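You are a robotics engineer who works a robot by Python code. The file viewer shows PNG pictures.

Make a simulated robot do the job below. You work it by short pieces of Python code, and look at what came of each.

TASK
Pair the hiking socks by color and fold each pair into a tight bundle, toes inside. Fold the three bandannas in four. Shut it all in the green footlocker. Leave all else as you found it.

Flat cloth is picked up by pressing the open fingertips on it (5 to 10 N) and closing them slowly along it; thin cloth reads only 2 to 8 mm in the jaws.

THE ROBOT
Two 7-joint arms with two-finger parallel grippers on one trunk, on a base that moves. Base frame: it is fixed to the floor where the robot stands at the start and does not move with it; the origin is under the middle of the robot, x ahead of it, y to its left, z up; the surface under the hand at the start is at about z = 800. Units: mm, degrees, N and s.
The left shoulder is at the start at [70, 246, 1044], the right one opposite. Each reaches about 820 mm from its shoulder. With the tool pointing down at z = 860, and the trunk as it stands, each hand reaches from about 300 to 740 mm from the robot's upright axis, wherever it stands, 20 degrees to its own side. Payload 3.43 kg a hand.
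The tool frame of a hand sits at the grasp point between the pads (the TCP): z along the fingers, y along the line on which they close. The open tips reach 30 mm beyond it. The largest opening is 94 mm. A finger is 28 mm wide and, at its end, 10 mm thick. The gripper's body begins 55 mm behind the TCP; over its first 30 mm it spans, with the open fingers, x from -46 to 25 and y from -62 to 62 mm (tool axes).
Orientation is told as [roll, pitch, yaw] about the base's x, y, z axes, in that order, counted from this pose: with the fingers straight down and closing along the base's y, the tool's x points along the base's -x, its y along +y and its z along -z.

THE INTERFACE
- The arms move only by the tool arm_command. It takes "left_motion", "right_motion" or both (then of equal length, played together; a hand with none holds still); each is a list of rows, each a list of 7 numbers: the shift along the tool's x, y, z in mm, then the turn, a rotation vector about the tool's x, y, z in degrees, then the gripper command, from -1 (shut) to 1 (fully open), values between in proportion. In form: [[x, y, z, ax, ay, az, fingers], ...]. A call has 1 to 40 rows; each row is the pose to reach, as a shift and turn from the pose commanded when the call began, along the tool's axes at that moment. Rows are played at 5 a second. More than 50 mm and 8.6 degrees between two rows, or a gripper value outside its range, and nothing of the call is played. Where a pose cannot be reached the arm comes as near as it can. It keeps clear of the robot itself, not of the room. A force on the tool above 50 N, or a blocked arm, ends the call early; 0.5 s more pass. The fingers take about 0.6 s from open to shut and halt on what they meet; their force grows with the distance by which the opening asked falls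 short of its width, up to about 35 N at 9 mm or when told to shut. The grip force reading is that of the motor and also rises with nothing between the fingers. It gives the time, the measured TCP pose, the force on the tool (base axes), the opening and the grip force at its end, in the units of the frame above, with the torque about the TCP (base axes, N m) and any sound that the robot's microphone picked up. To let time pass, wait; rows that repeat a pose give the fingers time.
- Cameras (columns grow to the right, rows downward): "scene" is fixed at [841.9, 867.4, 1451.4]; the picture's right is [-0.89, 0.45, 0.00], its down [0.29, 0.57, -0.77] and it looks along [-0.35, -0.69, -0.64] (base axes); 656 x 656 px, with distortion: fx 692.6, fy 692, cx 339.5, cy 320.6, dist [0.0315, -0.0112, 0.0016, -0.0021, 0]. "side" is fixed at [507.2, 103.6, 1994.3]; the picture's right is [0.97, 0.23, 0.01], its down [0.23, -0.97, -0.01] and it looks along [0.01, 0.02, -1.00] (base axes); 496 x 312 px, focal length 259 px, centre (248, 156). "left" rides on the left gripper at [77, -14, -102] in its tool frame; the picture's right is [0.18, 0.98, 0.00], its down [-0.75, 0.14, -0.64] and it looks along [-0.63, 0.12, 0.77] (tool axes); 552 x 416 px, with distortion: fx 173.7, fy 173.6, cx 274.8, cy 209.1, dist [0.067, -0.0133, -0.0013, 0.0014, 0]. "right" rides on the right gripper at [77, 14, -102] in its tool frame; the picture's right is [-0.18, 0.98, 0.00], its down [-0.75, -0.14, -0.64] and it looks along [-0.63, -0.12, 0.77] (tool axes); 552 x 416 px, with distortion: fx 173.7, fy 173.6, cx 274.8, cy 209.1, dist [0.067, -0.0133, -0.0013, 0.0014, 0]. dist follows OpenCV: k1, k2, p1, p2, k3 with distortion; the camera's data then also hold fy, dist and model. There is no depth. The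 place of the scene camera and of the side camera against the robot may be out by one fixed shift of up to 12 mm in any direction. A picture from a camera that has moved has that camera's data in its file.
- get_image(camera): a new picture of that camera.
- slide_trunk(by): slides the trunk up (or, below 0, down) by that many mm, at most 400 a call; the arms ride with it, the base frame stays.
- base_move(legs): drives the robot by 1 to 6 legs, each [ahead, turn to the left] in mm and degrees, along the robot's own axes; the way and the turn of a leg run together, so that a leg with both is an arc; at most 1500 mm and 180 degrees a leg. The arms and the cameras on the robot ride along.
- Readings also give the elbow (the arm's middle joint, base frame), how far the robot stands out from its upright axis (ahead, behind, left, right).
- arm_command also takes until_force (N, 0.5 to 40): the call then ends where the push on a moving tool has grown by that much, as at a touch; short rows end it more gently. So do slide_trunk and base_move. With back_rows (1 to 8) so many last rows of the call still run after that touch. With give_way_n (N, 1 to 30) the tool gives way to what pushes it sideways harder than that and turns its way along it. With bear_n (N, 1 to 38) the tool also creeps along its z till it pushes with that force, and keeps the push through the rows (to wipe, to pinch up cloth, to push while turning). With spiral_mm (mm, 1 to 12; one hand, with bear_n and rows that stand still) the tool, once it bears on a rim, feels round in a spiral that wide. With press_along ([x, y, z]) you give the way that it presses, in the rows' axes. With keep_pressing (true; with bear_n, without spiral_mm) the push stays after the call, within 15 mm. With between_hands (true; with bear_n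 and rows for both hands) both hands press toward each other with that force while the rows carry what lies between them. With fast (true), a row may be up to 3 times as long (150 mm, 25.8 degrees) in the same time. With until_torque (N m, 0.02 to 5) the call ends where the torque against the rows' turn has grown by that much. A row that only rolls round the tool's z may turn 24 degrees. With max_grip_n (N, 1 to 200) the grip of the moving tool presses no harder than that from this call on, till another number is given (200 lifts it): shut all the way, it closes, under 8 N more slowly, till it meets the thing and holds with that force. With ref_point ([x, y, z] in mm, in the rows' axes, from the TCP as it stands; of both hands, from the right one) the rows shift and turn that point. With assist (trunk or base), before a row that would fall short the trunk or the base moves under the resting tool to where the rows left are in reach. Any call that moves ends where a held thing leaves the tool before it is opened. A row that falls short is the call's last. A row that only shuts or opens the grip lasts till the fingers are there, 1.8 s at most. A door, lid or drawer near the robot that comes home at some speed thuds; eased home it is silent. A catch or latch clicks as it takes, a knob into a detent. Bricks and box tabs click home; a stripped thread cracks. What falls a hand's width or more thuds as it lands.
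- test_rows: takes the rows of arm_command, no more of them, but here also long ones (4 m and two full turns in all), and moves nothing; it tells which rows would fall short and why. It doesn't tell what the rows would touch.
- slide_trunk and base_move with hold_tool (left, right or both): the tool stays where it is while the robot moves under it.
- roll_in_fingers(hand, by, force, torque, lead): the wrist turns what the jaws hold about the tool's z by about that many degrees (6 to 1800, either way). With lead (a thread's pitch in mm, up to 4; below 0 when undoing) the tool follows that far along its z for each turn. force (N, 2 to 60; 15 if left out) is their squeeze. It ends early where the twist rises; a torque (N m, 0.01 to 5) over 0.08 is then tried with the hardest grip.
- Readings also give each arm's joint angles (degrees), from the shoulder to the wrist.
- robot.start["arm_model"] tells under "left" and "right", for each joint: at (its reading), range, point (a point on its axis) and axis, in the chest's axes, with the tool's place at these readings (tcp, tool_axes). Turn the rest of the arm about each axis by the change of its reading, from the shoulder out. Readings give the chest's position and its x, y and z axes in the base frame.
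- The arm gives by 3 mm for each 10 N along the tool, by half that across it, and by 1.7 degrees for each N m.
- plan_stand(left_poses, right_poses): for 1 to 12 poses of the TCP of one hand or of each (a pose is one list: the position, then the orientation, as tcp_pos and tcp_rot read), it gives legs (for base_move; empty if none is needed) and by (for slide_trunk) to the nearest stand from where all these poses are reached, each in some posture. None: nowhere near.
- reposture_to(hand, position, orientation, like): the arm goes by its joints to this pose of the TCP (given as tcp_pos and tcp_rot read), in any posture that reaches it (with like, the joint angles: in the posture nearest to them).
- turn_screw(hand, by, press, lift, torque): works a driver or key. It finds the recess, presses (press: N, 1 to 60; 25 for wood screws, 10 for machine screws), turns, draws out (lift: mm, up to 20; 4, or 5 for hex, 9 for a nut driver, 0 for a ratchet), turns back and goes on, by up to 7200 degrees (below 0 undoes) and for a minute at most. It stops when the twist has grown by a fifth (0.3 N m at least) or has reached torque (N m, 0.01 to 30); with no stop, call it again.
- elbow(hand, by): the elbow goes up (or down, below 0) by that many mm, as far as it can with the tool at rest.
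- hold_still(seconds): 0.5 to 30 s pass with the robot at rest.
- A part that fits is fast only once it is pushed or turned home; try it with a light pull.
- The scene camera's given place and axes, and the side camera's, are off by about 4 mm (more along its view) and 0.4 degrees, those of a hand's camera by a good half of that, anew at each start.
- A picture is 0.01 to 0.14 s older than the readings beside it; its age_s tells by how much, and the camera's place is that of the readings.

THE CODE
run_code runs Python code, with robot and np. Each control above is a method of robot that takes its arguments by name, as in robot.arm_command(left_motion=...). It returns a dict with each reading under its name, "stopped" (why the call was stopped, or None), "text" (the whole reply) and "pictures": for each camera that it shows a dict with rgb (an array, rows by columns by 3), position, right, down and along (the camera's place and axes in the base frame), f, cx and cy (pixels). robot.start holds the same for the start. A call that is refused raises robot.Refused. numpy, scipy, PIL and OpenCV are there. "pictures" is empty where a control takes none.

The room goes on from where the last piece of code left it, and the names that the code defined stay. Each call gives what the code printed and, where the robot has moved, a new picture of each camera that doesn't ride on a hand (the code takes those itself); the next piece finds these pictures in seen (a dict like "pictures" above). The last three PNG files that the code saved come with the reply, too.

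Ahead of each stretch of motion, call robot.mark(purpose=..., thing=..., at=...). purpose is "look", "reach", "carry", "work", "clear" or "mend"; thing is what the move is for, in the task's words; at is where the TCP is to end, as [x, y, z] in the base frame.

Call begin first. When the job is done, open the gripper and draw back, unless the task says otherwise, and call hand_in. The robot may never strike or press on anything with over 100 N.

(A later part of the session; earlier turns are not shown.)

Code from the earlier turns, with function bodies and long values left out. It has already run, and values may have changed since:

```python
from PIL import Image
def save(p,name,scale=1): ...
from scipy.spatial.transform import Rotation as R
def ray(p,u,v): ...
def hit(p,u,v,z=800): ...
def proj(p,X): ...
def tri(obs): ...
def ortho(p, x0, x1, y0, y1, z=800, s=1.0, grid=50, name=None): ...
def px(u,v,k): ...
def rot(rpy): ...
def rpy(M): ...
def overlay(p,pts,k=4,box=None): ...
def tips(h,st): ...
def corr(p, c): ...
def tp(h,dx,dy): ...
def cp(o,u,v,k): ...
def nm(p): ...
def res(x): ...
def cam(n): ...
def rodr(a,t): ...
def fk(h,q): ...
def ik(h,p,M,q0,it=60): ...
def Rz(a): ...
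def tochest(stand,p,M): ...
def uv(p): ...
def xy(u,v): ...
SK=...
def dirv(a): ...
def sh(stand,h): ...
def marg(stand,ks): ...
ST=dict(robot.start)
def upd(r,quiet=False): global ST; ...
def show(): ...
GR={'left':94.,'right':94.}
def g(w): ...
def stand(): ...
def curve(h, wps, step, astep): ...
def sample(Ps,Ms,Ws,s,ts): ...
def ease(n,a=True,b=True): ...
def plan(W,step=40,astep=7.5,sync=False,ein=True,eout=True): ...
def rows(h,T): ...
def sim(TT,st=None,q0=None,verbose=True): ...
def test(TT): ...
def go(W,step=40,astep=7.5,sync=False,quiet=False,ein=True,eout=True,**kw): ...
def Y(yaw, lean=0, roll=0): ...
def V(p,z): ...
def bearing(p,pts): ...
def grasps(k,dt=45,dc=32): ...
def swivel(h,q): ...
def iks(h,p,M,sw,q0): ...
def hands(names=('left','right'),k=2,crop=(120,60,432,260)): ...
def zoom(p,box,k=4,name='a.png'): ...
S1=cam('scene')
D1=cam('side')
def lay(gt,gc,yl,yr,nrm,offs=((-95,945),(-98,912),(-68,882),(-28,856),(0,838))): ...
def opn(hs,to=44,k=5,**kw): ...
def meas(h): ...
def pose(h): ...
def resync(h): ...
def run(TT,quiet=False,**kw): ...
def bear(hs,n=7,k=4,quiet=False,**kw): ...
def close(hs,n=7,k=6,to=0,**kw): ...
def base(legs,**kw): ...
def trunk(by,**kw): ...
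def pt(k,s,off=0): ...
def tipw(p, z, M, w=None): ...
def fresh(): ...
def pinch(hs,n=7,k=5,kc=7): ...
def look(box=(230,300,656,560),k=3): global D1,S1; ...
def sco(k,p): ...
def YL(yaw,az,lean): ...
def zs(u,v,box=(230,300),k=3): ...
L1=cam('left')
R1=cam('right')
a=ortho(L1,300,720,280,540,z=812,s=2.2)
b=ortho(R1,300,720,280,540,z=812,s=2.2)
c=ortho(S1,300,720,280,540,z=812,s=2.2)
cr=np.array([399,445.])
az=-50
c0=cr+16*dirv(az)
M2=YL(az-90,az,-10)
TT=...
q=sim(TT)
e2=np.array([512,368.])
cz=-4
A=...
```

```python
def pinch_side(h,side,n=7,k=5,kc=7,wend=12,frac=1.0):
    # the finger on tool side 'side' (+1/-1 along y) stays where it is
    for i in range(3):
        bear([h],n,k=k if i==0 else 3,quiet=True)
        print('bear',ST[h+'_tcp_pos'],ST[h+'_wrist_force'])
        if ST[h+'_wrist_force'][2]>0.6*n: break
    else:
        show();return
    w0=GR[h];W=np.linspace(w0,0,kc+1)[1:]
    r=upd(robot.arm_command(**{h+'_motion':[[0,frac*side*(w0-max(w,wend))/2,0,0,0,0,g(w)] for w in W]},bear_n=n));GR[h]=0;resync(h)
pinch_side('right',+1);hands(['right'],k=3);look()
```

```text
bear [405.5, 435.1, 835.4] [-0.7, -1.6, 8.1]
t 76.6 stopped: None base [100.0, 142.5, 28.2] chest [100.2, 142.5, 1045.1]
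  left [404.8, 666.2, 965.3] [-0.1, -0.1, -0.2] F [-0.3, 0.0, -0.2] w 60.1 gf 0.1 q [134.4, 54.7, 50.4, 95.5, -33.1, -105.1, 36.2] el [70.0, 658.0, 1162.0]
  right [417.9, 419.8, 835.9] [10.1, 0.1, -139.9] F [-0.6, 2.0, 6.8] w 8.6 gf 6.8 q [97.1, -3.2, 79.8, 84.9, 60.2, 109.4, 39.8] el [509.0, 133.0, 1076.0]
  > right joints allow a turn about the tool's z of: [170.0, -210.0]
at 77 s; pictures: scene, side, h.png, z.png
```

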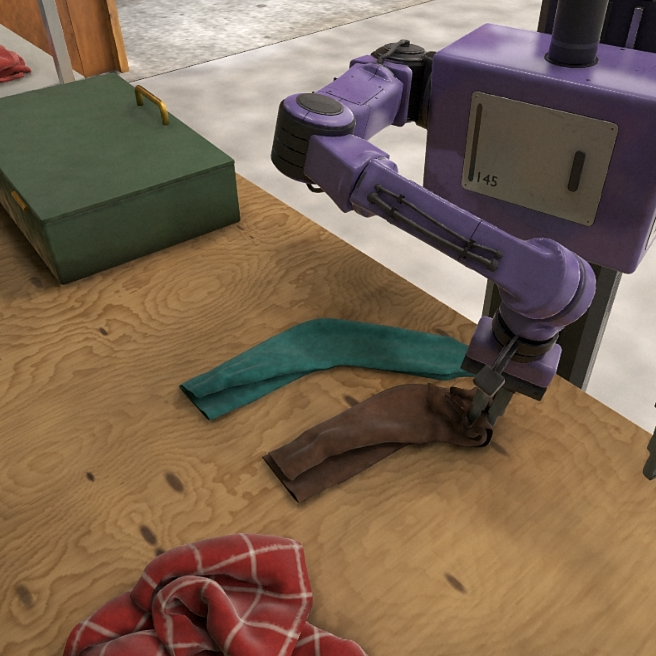

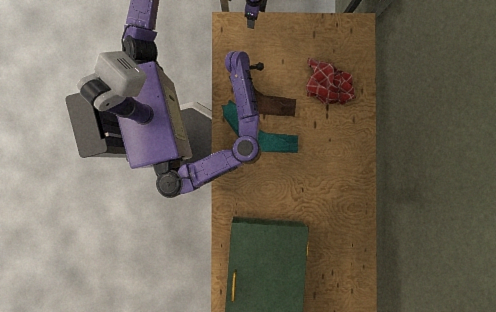

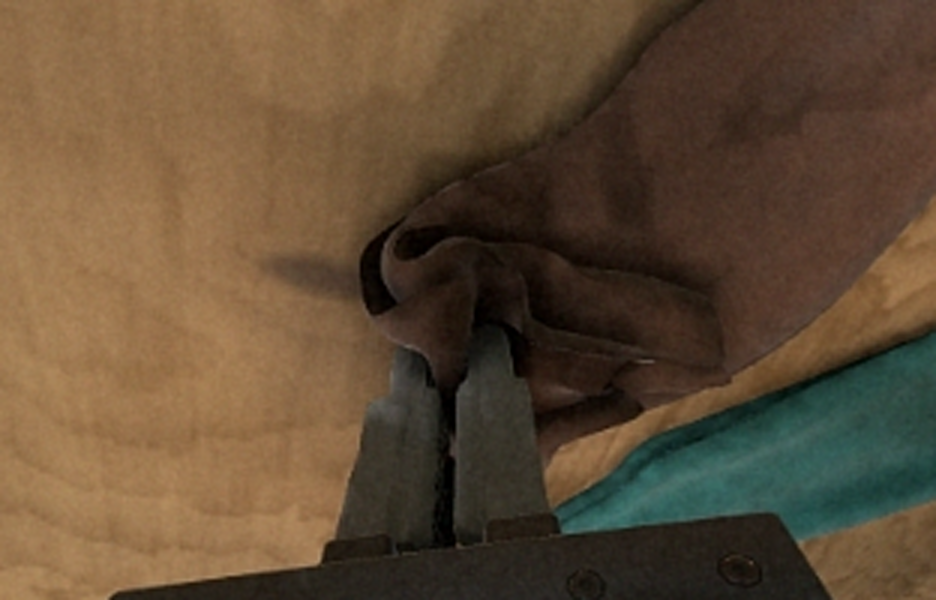

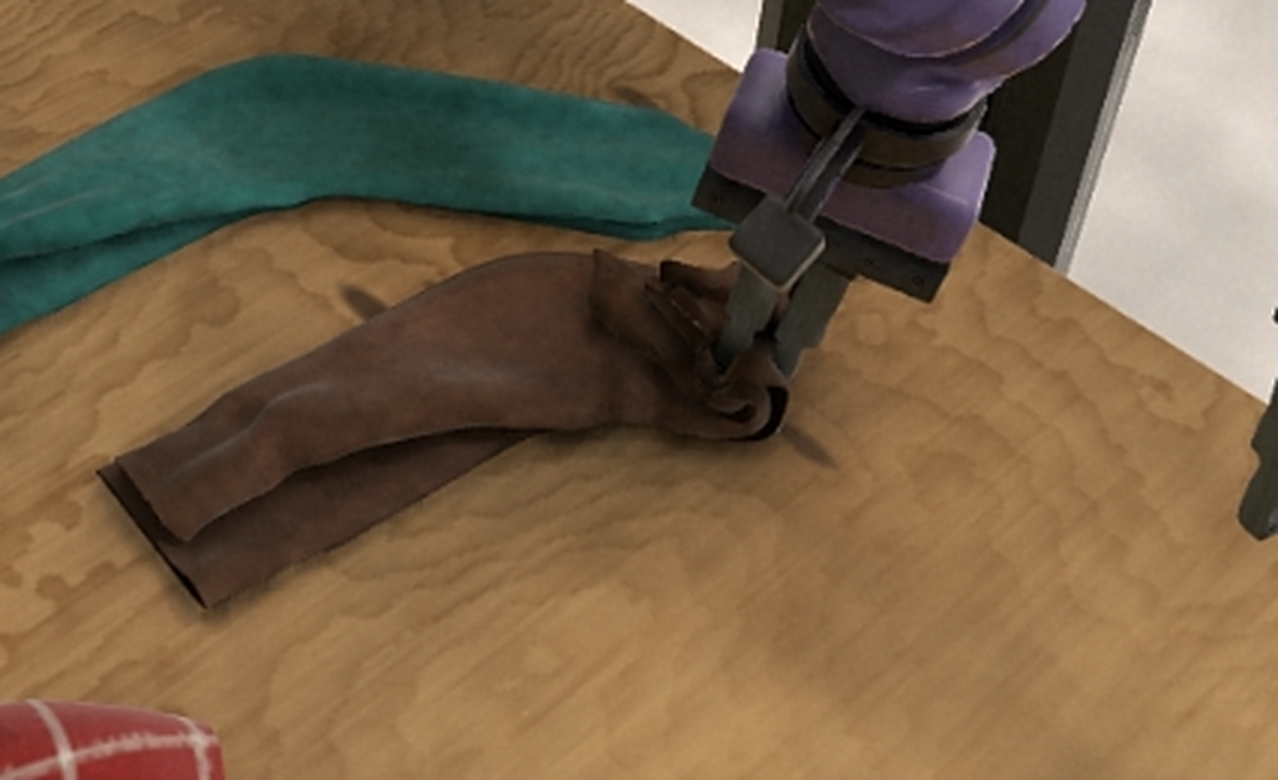

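```python
fresh();print(ST['right_grip_width'],ST['right_gripper_force'])
A=[tipw([426,411],838,YL(-138,-48,0),0),tipw([449,392],862,YL(-125,-35,16),0),tipw([482,376],860,YL(-106,-16,33),0),tipw([511,369],830,YL(cz-90,cz,43),0)]
TT=plan({'right':A},step=18,astep=6.5);t=test(TT)
if 'every row' in t['text']:
    robot.mark(purpose='work',thing='fold the brown socks over',at=list(TT['right'][0][-1]))
    run(TT);hands(['right'],k=3);look()
```

```text
8.6 6.8
TEST every row is in reach
t 79.9 stopped: None base [100.0, 142.5, 28.2] chest [100.9, 142.5, 1045.1]
  left [405.5, 666.2, 965.2] [-0.1, 0.0, -0.2] F [0.2, 0.0, -0.1] w 60.1 gf 0.1 q [134.4, 54.7, 50.4, 95.5, -33.1, -105.1, 36.2] el [70.0, 658.0, 1162.0]
  right [532.5, 367.4, 851.5] [-43.4, -0.2, -94.0] F [0.9, -0.2, 0.2] w 7.9 gf 4.3 q [84.0, 17.3, 90.0, 65.6, 90.2, 114.8, -47.6] el [556.0, 41.0, 1015.0]
  > right joints allow a turn about the tool's z of: [220.0, -120.0]
at 80 s; pictures: scene, side, h.png, z.png
```

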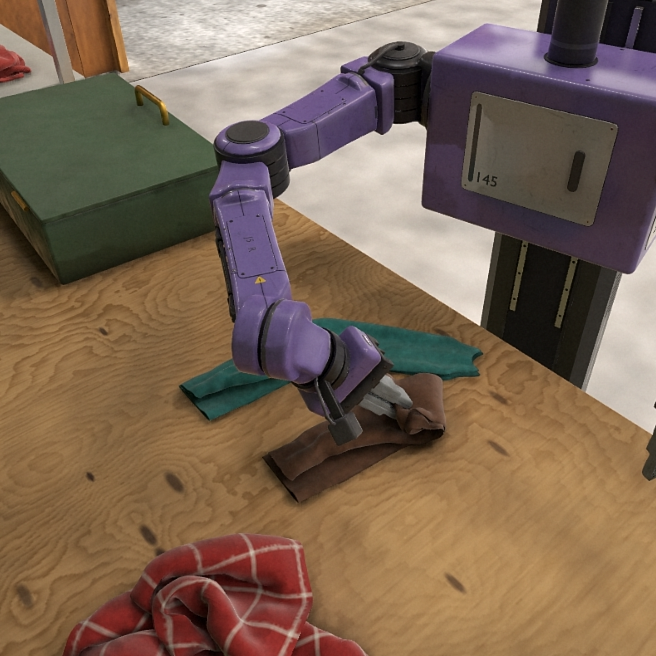

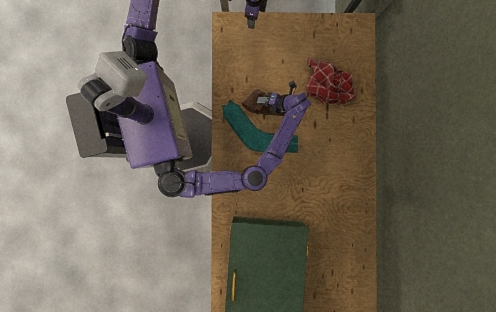

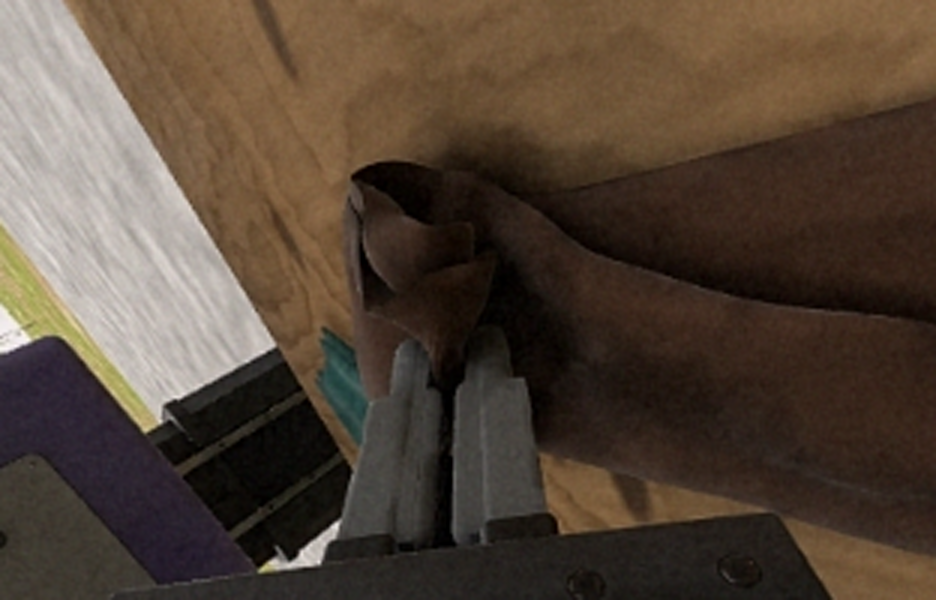

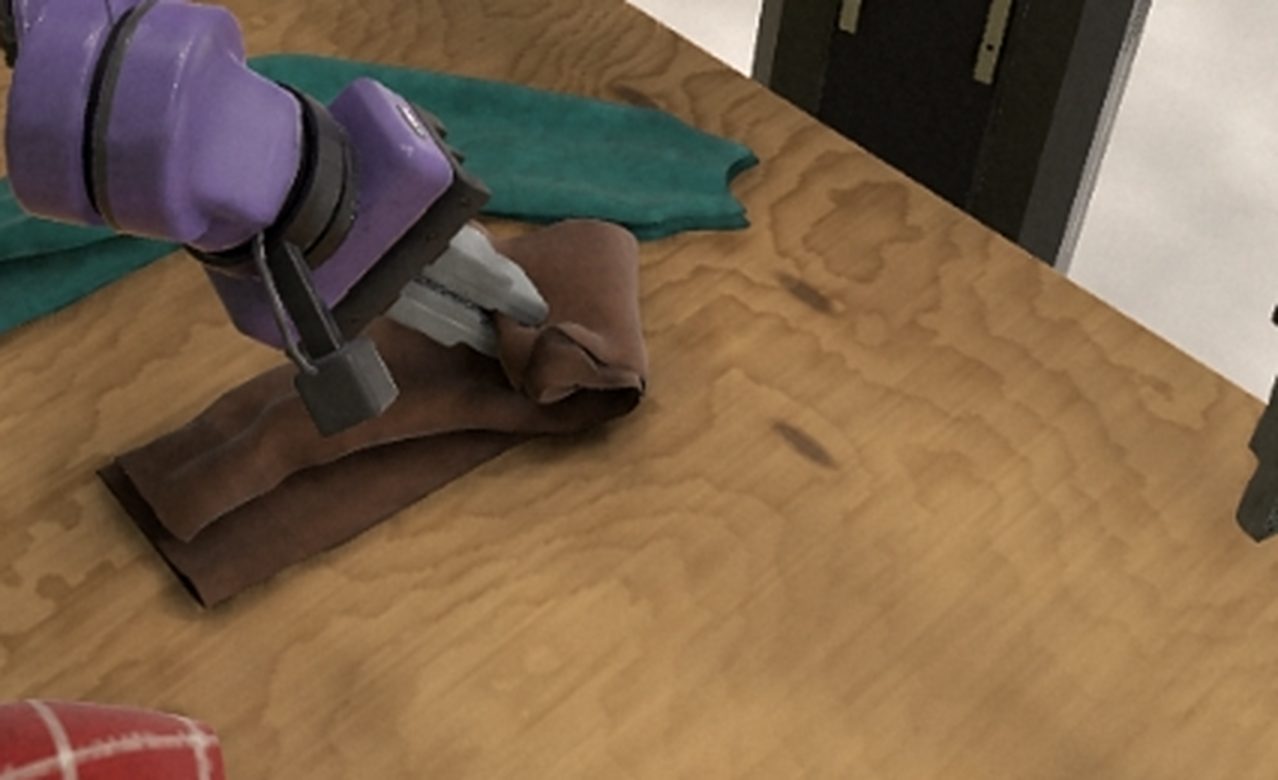

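```python
robot.mark(purpose='clear',thing='brown socks',at=[620,375,915])
opn(['right'],32,3)
p,M=pose('right')
TT=plan({'right':[(p-38*M[:,2],None,36),([612,372,915],YL(-60,0,15),70),([645,378,915],Y(-25),86)]},step=36,astep=8)
t=test(TT)
if 'every row' in t['text']:
    run(TT);hands(['right'],k=2,crop=(0,0,552,300));look()
    a=ortho(R1,400,720,270,490,z=812,s=2.6);c=ortho(S1,400,720,270,490,z=812,s=2.6);b=ortho(cam('left'),400,720,270,490,z=812,s=2.6)
    Image.fromarray(np.hstack([a,b,c])).save('a.png')
```

```text
t 80.6 stopped: None base [100.0, 142.5, 28.2] chest [100.9, 142.5, 1045.1]
  left [405.4, 666.2, 965.1] [-0.1, 0.0, -0.2] F [0.3, 0.1, 0.1] w 60.1 gf 0.1 q [134.4, 54.7, 50.4, 95.5, -33.1, -105.1, 36.2] el [70.0, 658.0, 1162.0]
  right [532.7, 367.7, 851.3] [-43.3, -0.2, -93.9] F [0.8, -0.1, 0.4] w 32.0 gf 0.0 q [84.0, 17.2, 90.0, 65.3, 90.1, 114.9, -47.7] el [556.0, 42.0, 1015.0]
  > right joints allow a turn about the tool's z of: [220.0, -120.0]
TEST every row is in reach
t 84.5 stopped: None base [100.0, 142.5, 28.2] chest [100.9, 142.5, 1045.1]
  left [405.4, 666.2, 965.1] [-0.1, 0.0, -0.2] F [0.8, 0.0, 0.1] w 60.1 gf 0.1 q [134.4, 54.7, 50.4, 95.5, -33.1, -105.1, 36.2] el [70.0, 658.0, 1162.0]
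  right [645.9, 378.5, 913.3] [-0.4, 0.3, -25.0] F [-0.3, 0.0, -0.5] w 85.0 gf 0.1 q [103.9, 12.9, 77.3, 63.5, 72.8, 106.7, -111.9] el [544.0, 59.0, 1108.0]
  > right joints allow a turn about the tool's z of: [330.0, -60.0]
at 84 s; pictures: scene, side, h.png, z.png, a.png
```

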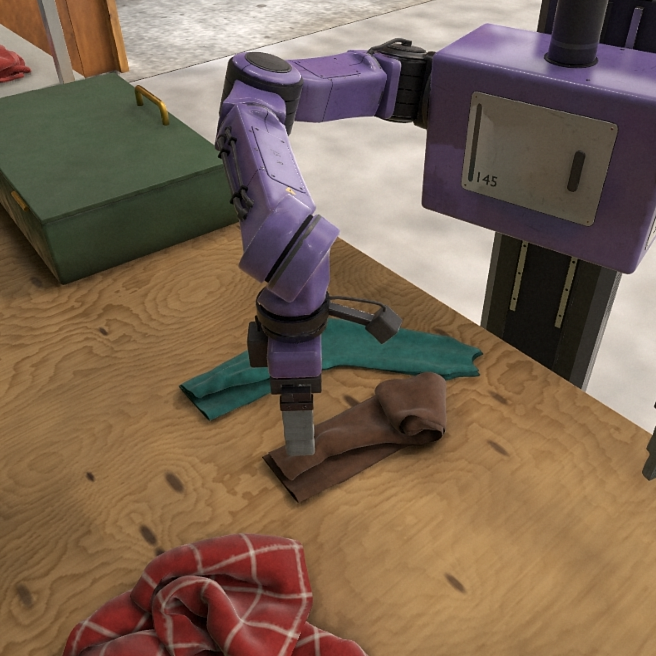

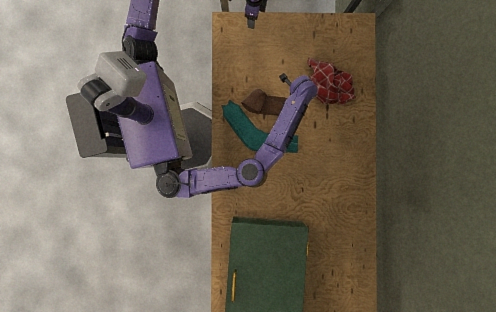

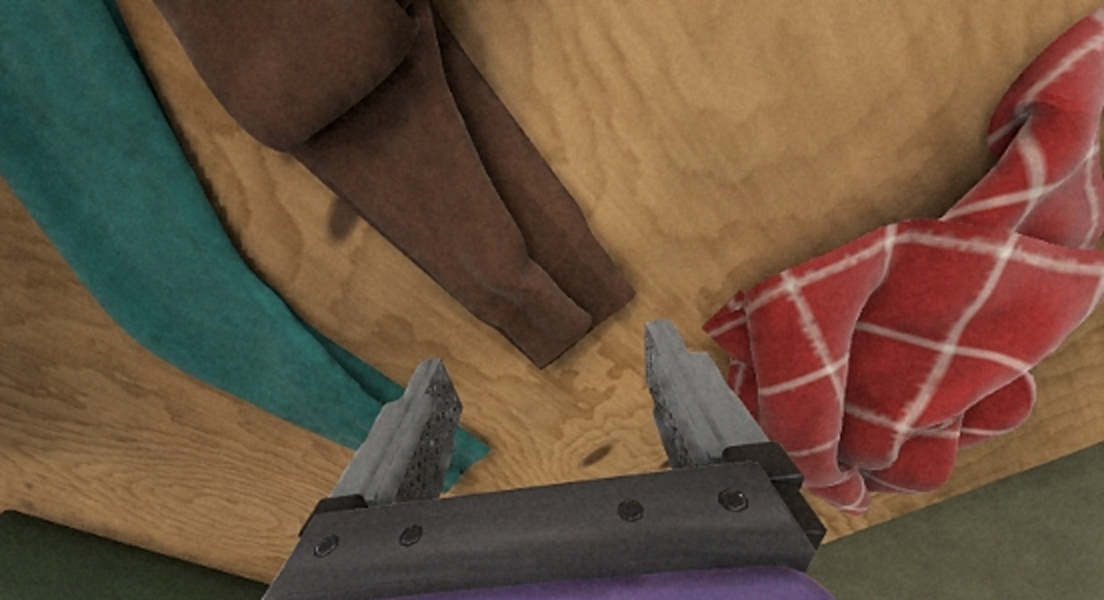

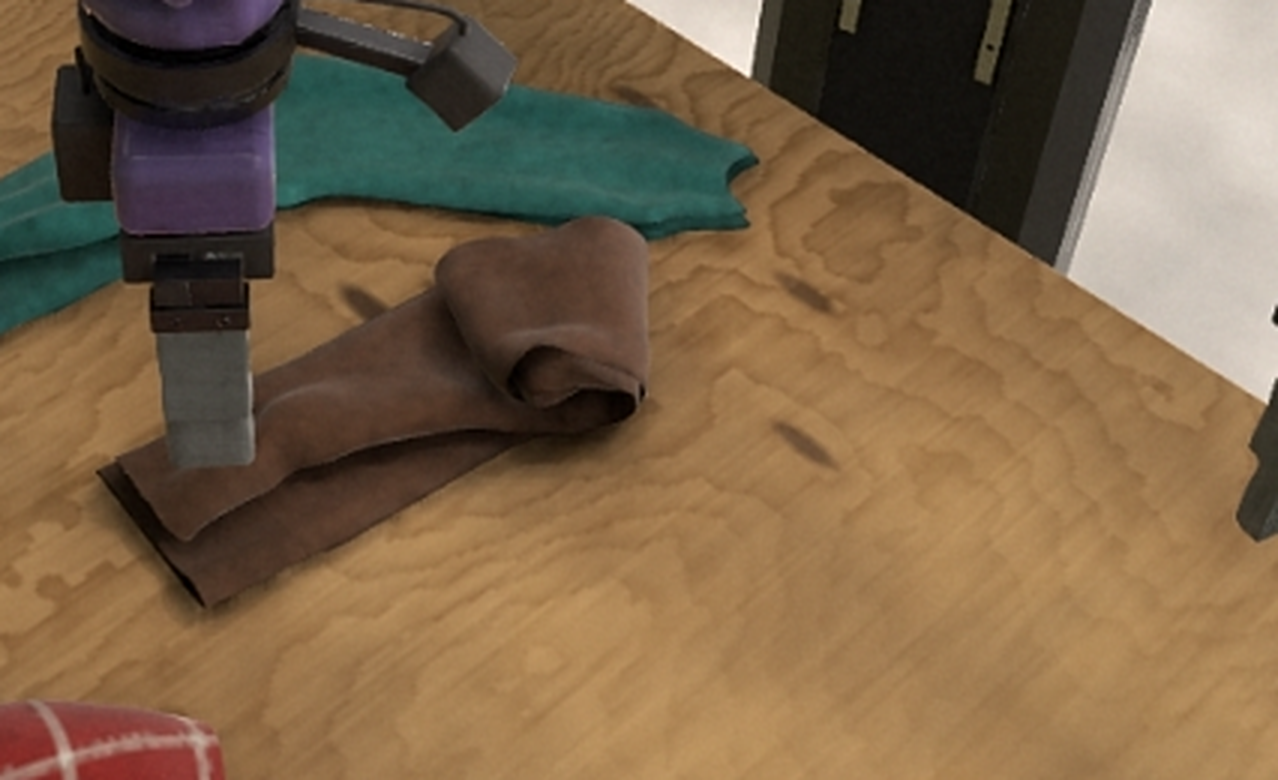

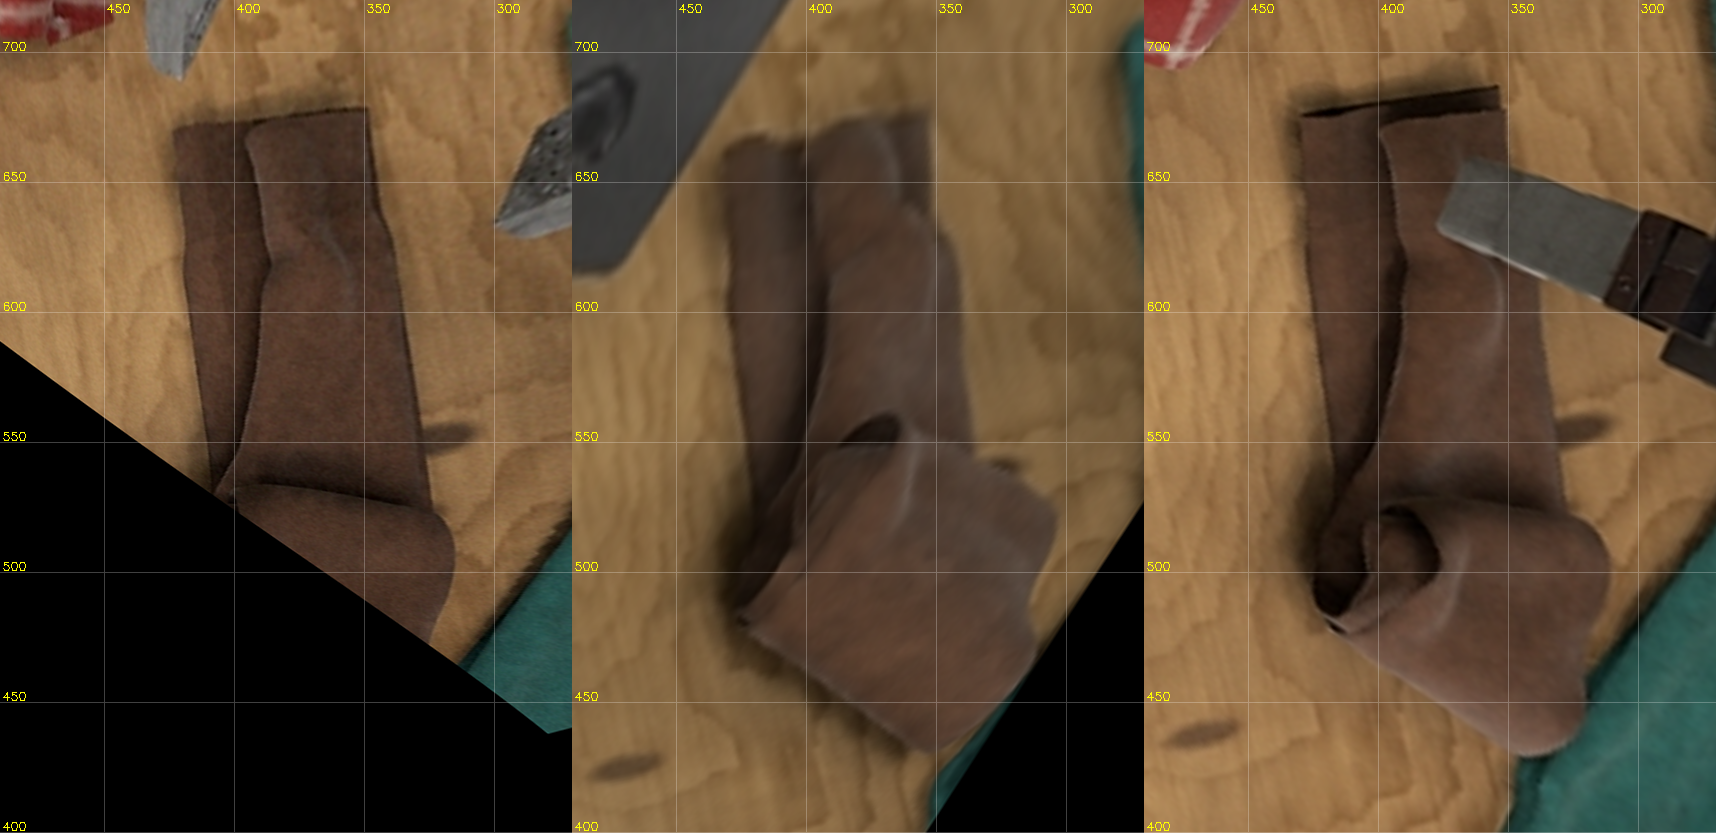

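```python
M3=Y(7,12);cg=np.array([654,383.])
TT=plan({'right':[tipw(cg+[3,0],845,Y(3,10),88),tipw(cg,808,M3,88)]},step=25,astep=8)
t=test(TT)
if 'every row' in t['text']:
    robot.mark(purpose='reach',thing='cuffs of the brown socks',at=list(TT['right'][0][-1]))
    run(TT);hands(['right'],k=3)
```

```text
TEST every row is in reach
t 86.3 stopped: None base [100.0, 142.5, 28.2] chest [100.9, 142.5, 1045.1]
  left [405.5, 666.2, 965.1] [-0.1, 0.0, -0.2] F [0.4, -0.1, -0.2] w 60.1 gf 0.1 q [134.4, 54.7, 50.4, 95.5, -33.1, -105.1, 36.2] el [70.0, 658.0, 1162.0]
  right [661.2, 383.6, 835.9] [-0.1, 12.5, 7.1] F [1.1, 0.3, 0.2] w 88.2 gf 0.1 q [94.0, 4.3, 74.1, 42.1, 79.9, 108.8, -158.4] el [532.0, 101.0, 1057.0]
  > right joints allow a turn about the tool's z of: [330.0, -10.0]
at 86 s; pictures: scene, side, h.png
```

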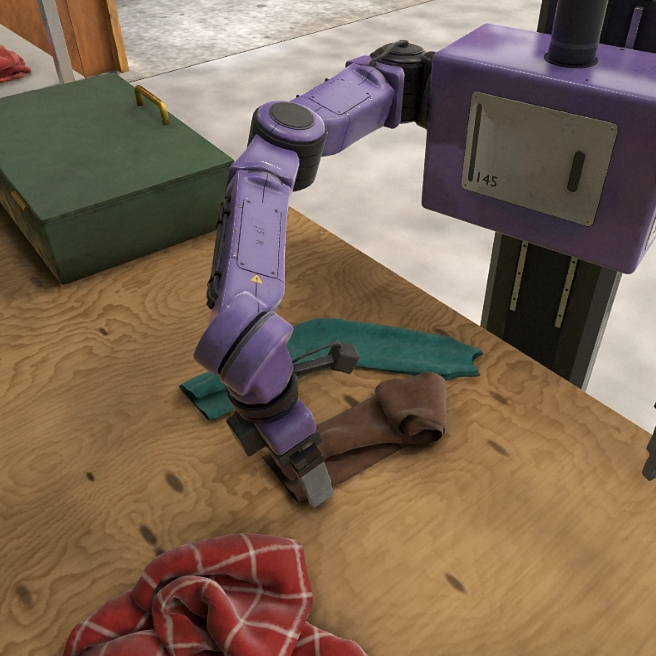

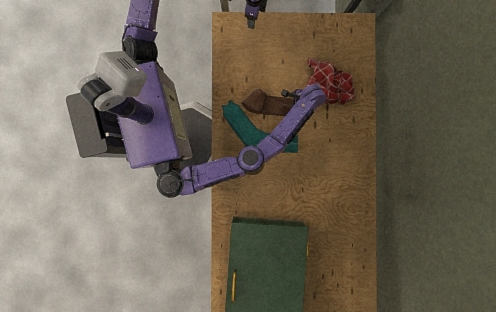

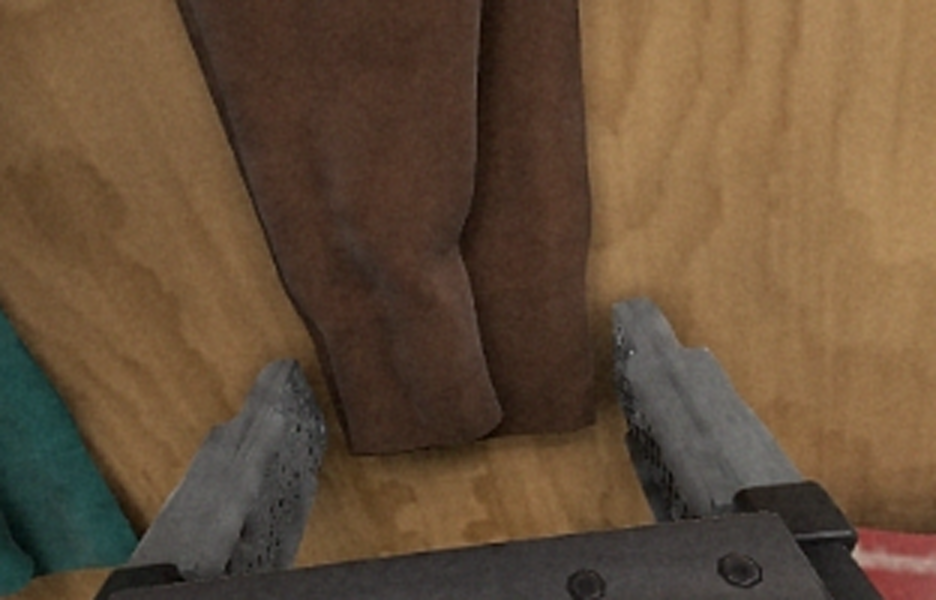

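```python
pinch(['right'],6,k=4,kc=8)
if ST['right_grip_width']>3:
    A=[((646,382),845,5),((605,378),892,-14),((545,372),905,-35),((495,368),884,-52),((463,366),850,-58)]
    TT=plan({'right':[tipw(p,z,Y(y,l),0) for (p,z,l),y in zip(A,(7,6,4,2,2))]},step=20,astep=6.5);sim(TT);t=test(TT)
    if 'every row' in t['text']:
        robot.mark(purpose='work',thing='fold the cuffs over the brown bundle',at=list(TT['right'][0][-1]))
        run(TT);hands(['right'],k=3);look()
```

```text
bear [(832.0, 8.6)]
t 90.8 stopped: None base [100.0, 142.5, 28.2] chest [100.2, 142.1, 1045.1]
  left [404.8, 665.7, 965.6] [-0.1, -0.1, -0.2] F [0.2, 0.3, 0.0] w 60.1 gf 0.0 q [134.4, 54.7, 50.4, 95.5, -33.1, -105.1, 36.2] el [70.0, 658.0, 1162.0]
  right [659.9, 383.3, 832.0] [-0.3, 12.1, 7.1] F [1.5, -1.3, 5.5] w 8.6 gf 23.9 q [93.7, 4.4, 73.9, 42.5, 79.7, 108.1, -157.7] el [532.0, 101.0, 1056.0]
  > right joints allow a turn about the tool's z of: [330.0, -10.0]
right n 17 maxerr 0.4 qend [122. -15.  62. 110.  36. 117. -73.] qmin [  95.  -15.   62.   45.   36.   99. -156.] qmax [123.  16.  76. 110.  79. 117. -73.] elbow zmin 1062.0
TEST every row is in reach
t 94.7 stopped: None base [100.0, 142.5, 28.2] chest [100.7, 142.6, 1043.6]
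  left [405.3, 666.2, 965.1] [-0.1, 0.0, -0.2] F [-0.2, 0.5, 0.5] w 60.1 gf 0.0 q [134.5, 54.7, 50.4, 95.4, -32.9, -105.3, 36.2] el [70.0, 658.0, 1161.0]
  right [437.2, 365.9, 866.3] [-0.2, -57.8, 2.1] F [0.0, -0.5, 1.7] w 8.6 gf 23.6 q [121.8, -14.4, 62.5, 109.7, 36.5, 117.4, -73.1] el [444.0, 158.0, 1176.0]
  > right joints allow a turn about the tool's z of: [290.0, -40.0]
at 95 s; pictures: scene, side, h.png, z.png
```

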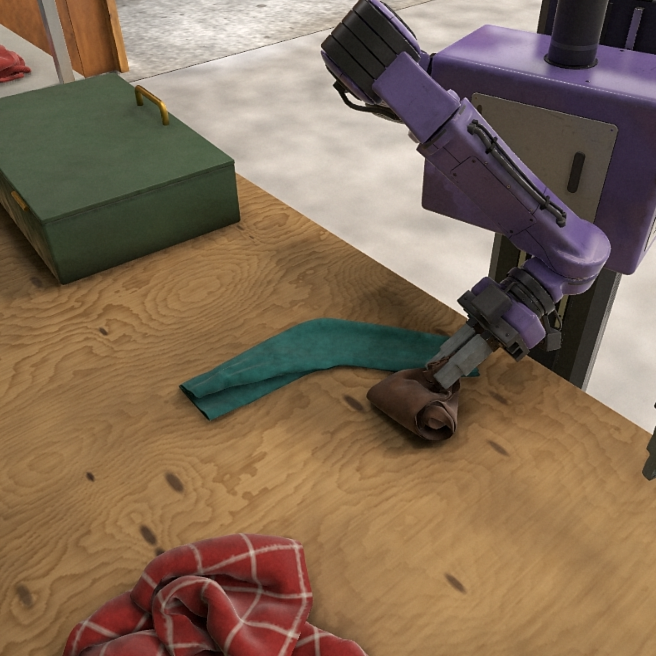

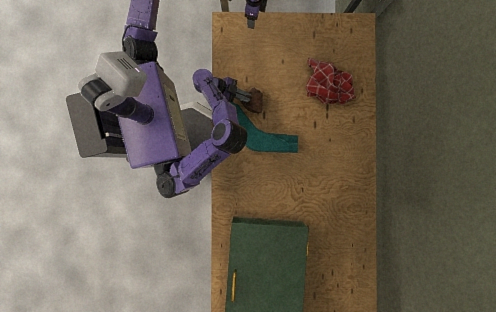

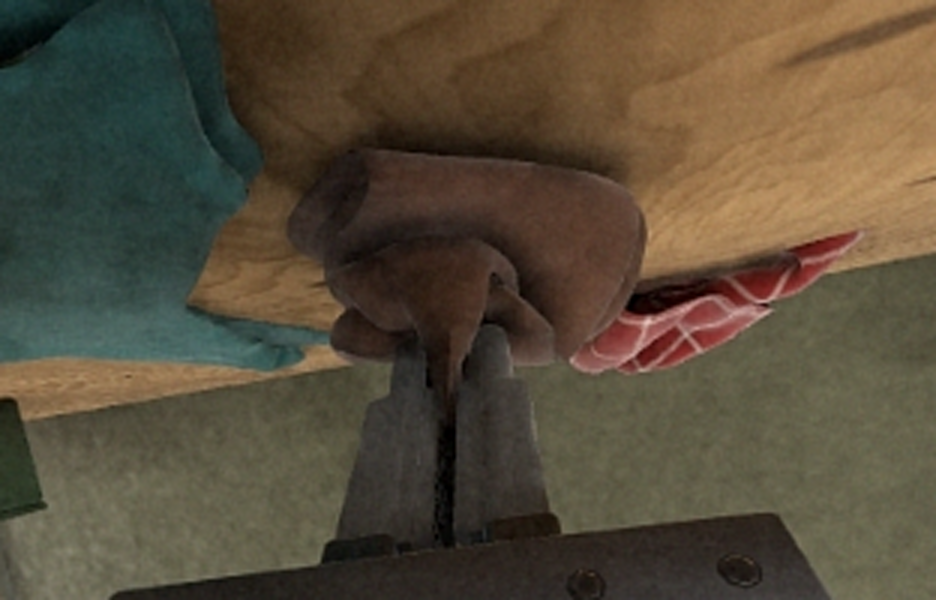

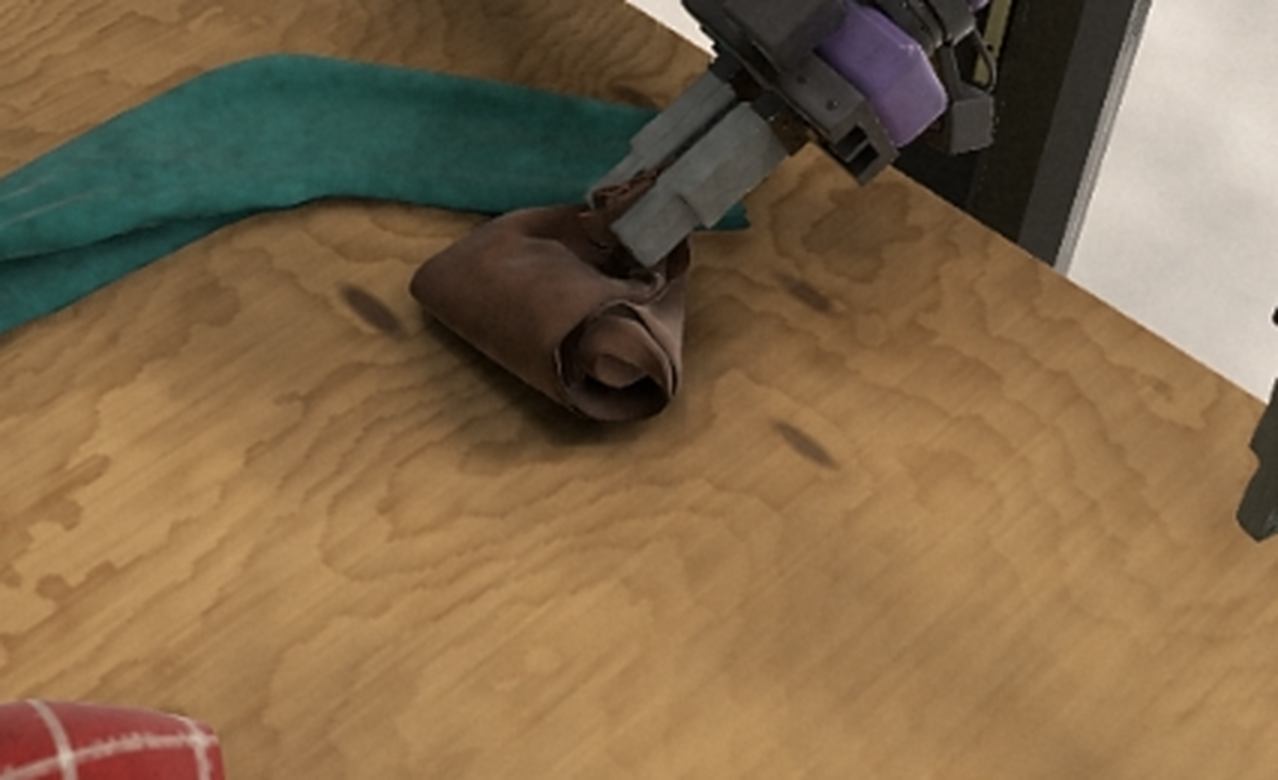

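```python
robot.mark(purpose='work',thing='fold the cuffs over the brown bundle',at=[433,366,858])
go({'right':[tipw((459,366),842,Y(2,-58),0)]},step=5,quiet=True,ein=False,eout=False)
robot.mark(purpose='clear',thing='brown bundle',at=[380,340,880])
opn(['right'],64,4)
p,M=pose('right');fa=SK['T2']['fa']
M1=Y(fa,-25)
TT=plan({'right':[(p+[-38,0,16],None,70),tipw((392,335),858,Y(-20,-40),76),tipw(pt('T2',20),840,Y(fa+3,-27),78)]},step=26,astep=7)
sim(TT);t=test(TT)
if 'every row' in t['text']:
    run(TT);hands(['right'],k=3);look()
```

```text
t 111.1 stopped: None base [100.0, 142.5, 28.2] chest [100.8, 142.6, 1043.6]
  left [405.4, 666.3, 965.1] [-0.1, 0.0, -0.2] F [0.0, 0.3, 0.4] w 60.1 gf 0.1 q [134.5, 54.7, 50.4, 95.4, -32.9, -105.3, 36.2] el [70.0, 658.0, 1161.0]
  right [433.5, 365.9, 857.9] [-0.2, -57.8, 2.2] F [-0.5, -0.5, 0.6] w 63.7 gf 0.1 q [120.9, -15.6, 61.9, 109.3, 36.3, 117.5, -72.1] el [442.0, 163.0, 1171.0]
  > right joints allow a turn about the tool's z of: [290.0, -40.0]
right n 12 maxerr 0.4 qend [105.  -2.  80. 108.  52. 129. -53.] qmin [105. -19.  63. 106.  37. 119. -73.] qmax [124.  -2.  80. 110.  52. 129. -53.] elbow zmin 1112.0
TEST every row is in reach
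t 114.1 stopped: None base [100.0, 142.5, 28.2] chest [101.0, 142.4, 1044.0]
  left [405.5, 666.1, 965.1] [-0.1, 0.0, -0.2] F [0.1, 0.2, 0.1] w 60.1 gf 0.1 q [134.5, 54.7, 50.4, 95.4, -32.9, -105.3, 36.2] el [70.0, 658.0, 1161.0]
  right [363.5, 321.4, 866.8] [-0.1, -26.7, -37.9] F [0.6, -0.6, -0.3] w 77.8 gf 0.0 q [104.4, -1.8, 80.4, 108.0, 51.6, 129.0, -53.0] el [508.0, 125.0, 1111.0]
  > right joints allow a turn about the tool's z of: [250.0, -130.0]
at 114 s; pictures: scene, side, h.png, z.png
```

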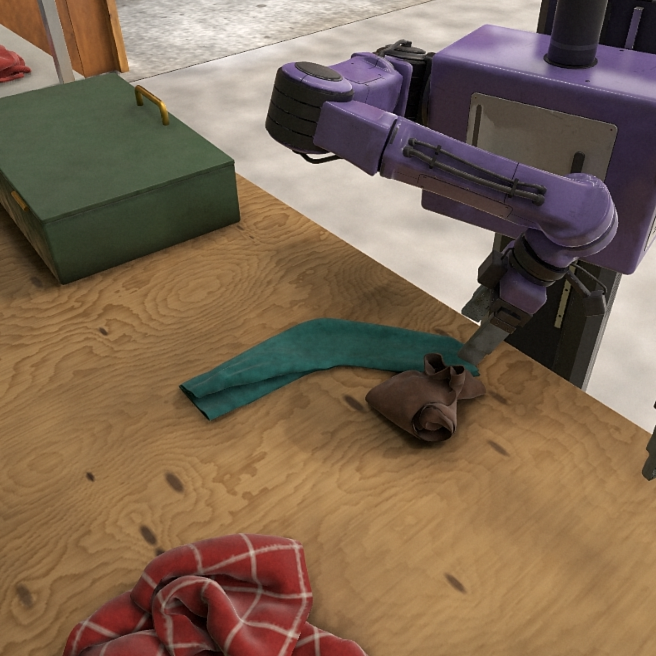

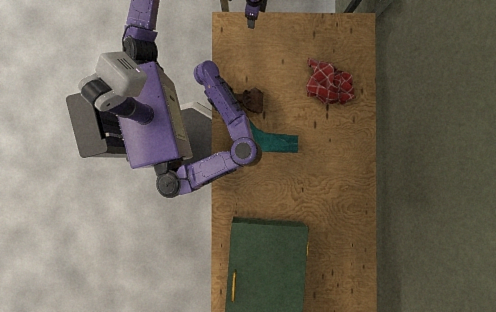

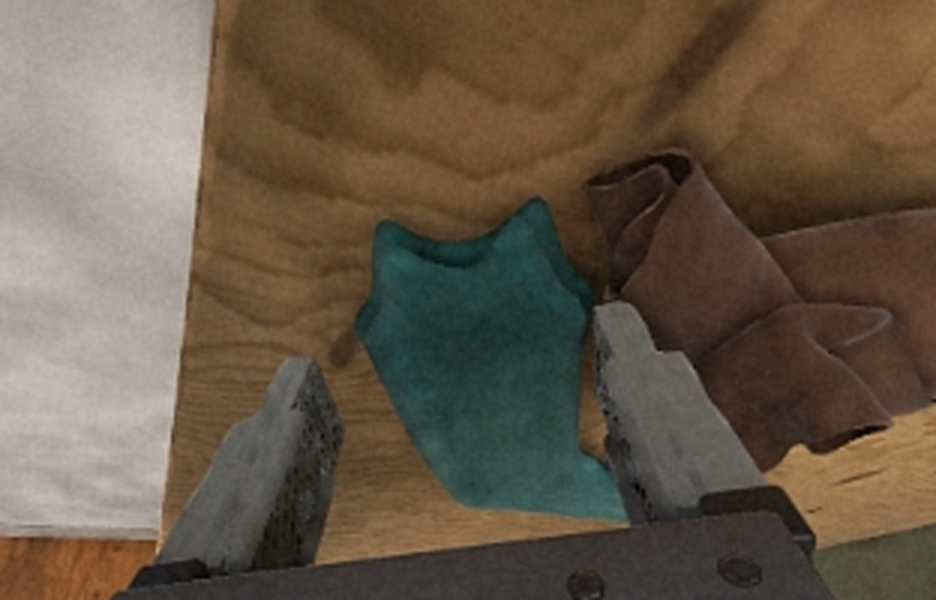

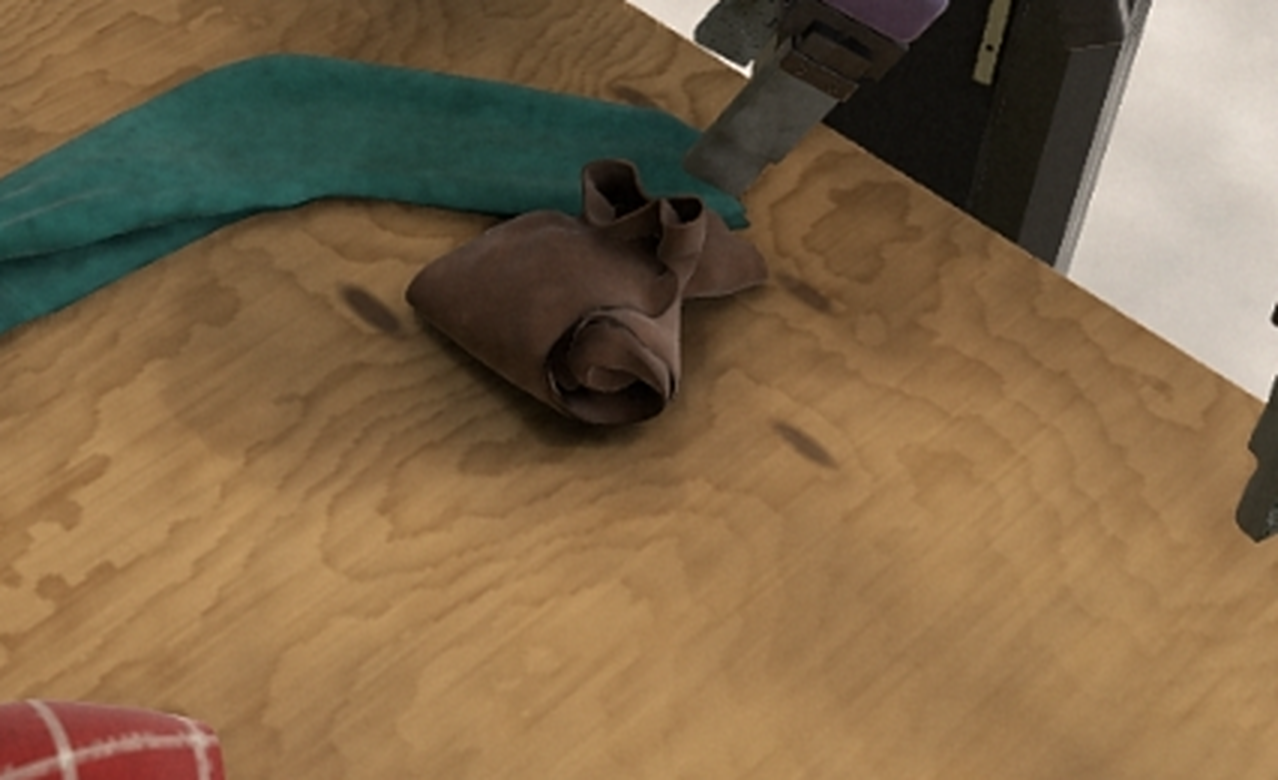

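```python
def hz(u,v,k=3): return cp((120,60),u,v,k)
print(tri([(R1,*hz(690,152)),(S1,*zs(767,275))]), tri([(R1,*hz(585,185)),(S1,*zs(745,235))]))
for a in ((385,222),(540,198),(357,325),(595,295)): print(sco('T2',hit(R1,*hz(*a),805)))
for a in ((690,152),(585,185),(605,295)): print([sco('T2',hit(R1,*hz(*a),z)) for z in (810,820,830)])
zoom(D1,(215,75,285,145),12,'a.png');
```

```text
(array([391.8, 382.3, 806.9]), [0.0, 0.0]) (array([383.1, 357.4, 802.9]), [1.9, 1.9])
[ -5.1 -14.3]
[-4.9 28. ]
[ 36.1 -35. ]
[38.1 47.6]
[array([-15.1,  62.5]), array([-23.6,  57.8]), array([-32.1,  53.1])]
[array([-11.1,  38.4]), array([-19.9,  35.9]), array([-28.8,  33.3])]
[array([32.5, 49.3]), array([19.7, 45.8]), array([ 7. , 42.3])]
at 114 s; pictures: a.png
```

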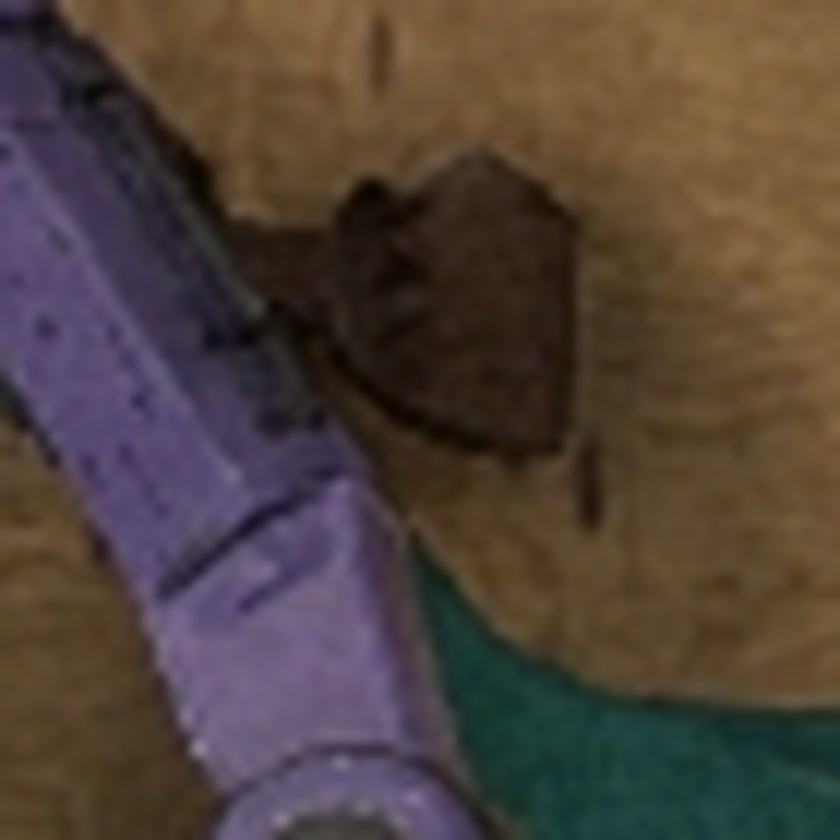

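```python
M1=Y(fa,-25)
TT=plan({'right':[tipw(pt('T2',19,3),828,M1,52),tipw(pt('T2',21,4),812,M1,50)]},step=10,astep=7)
robot.mark(purpose='reach',thing='toes of the teal socks',at=list(TT['right'][0][-1]))
run(TT);hands(['right'],k=3)
```

```text
t 115.4 stopped: None base [100.0, 142.5, 28.2] chest [100.9, 142.6, 1044.0]
  left [405.4, 666.3, 965.0] [-0.1, 0.0, -0.2] F [0.2, 0.4, 0.2] w 60.1 gf 0.1 q [134.5, 54.7, 50.4, 95.4, -32.9, -105.3, 36.2] el [70.0, 658.0, 1161.0]
  right [367.8, 324.4, 839.2] [-0.3, -24.8, -41.0] F [0.3, -0.8, 0.4] w 50.8 gf 0.0 q [99.9, -1.0, 78.7, 106.8, 50.0, 126.1, -49.2] el [515.0, 123.0, 1088.0]
  > right joints allow a turn about the tool's z of: [250.0, -130.0]
at 115 s; pictures: scene, side, h.png
```

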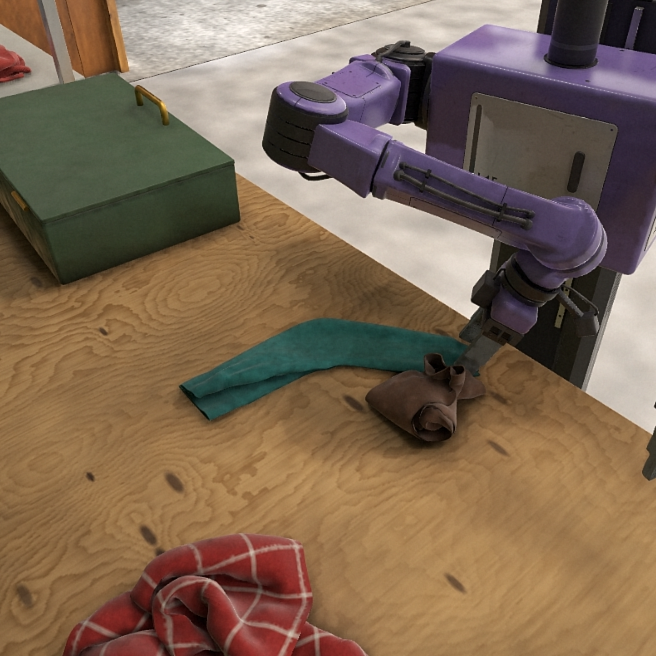

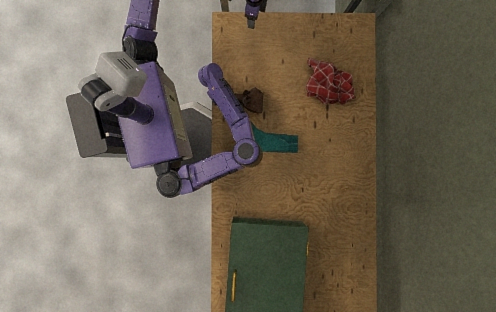

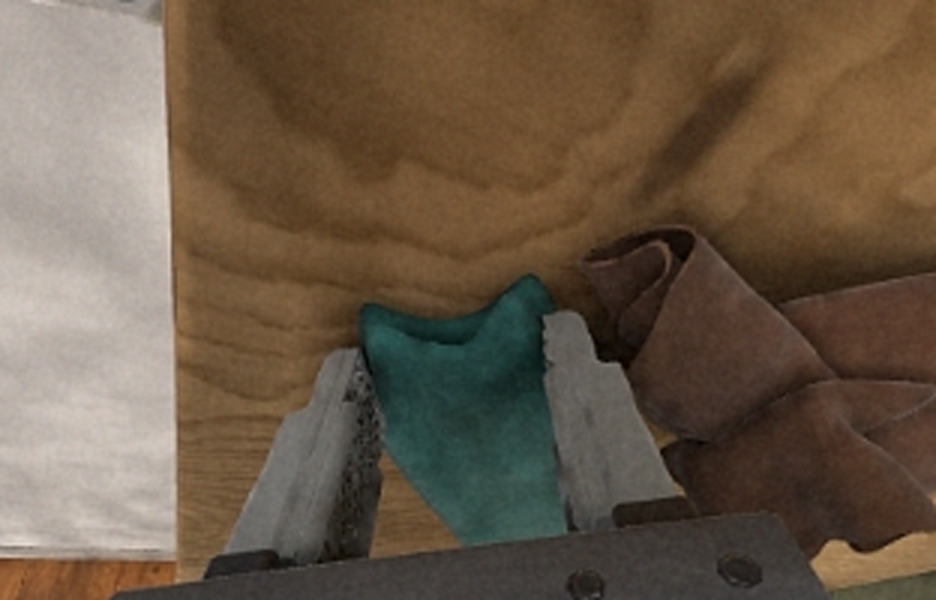

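```python
pinch(['right'],7,k=4,kc=6);hands(['right'],k=3);look()
```

```text
bear [(834.5, 7.8)]
t 119.3 stopped: None base [100.0, 142.5, 28.2] chest [100.4, 142.4, 1043.9]
  left [405.0, 666.1, 965.2] [-0.1, 0.0, -0.2] F [0.0, 0.5, -0.2] w 60.1 gf 0.1 q [134.5, 54.7, 50.4, 95.4, -32.9, -105.3, 36.2] el [70.0, 658.0, 1161.0]
  right [370.2, 322.2, 834.6] [0.2, -24.9, -41.3] F [0.8, 0.6, 8.6] w 6.1 gf 26.3 q [99.5, -0.5, 78.1, 107.4, 49.5, 125.5, -48.5] el [516.0, 121.0, 1086.0]
  > right joints allow a turn about the tool's z of: [250.0, -130.0]
at 119 s; pictures: scene, side, h.png, z.png
```

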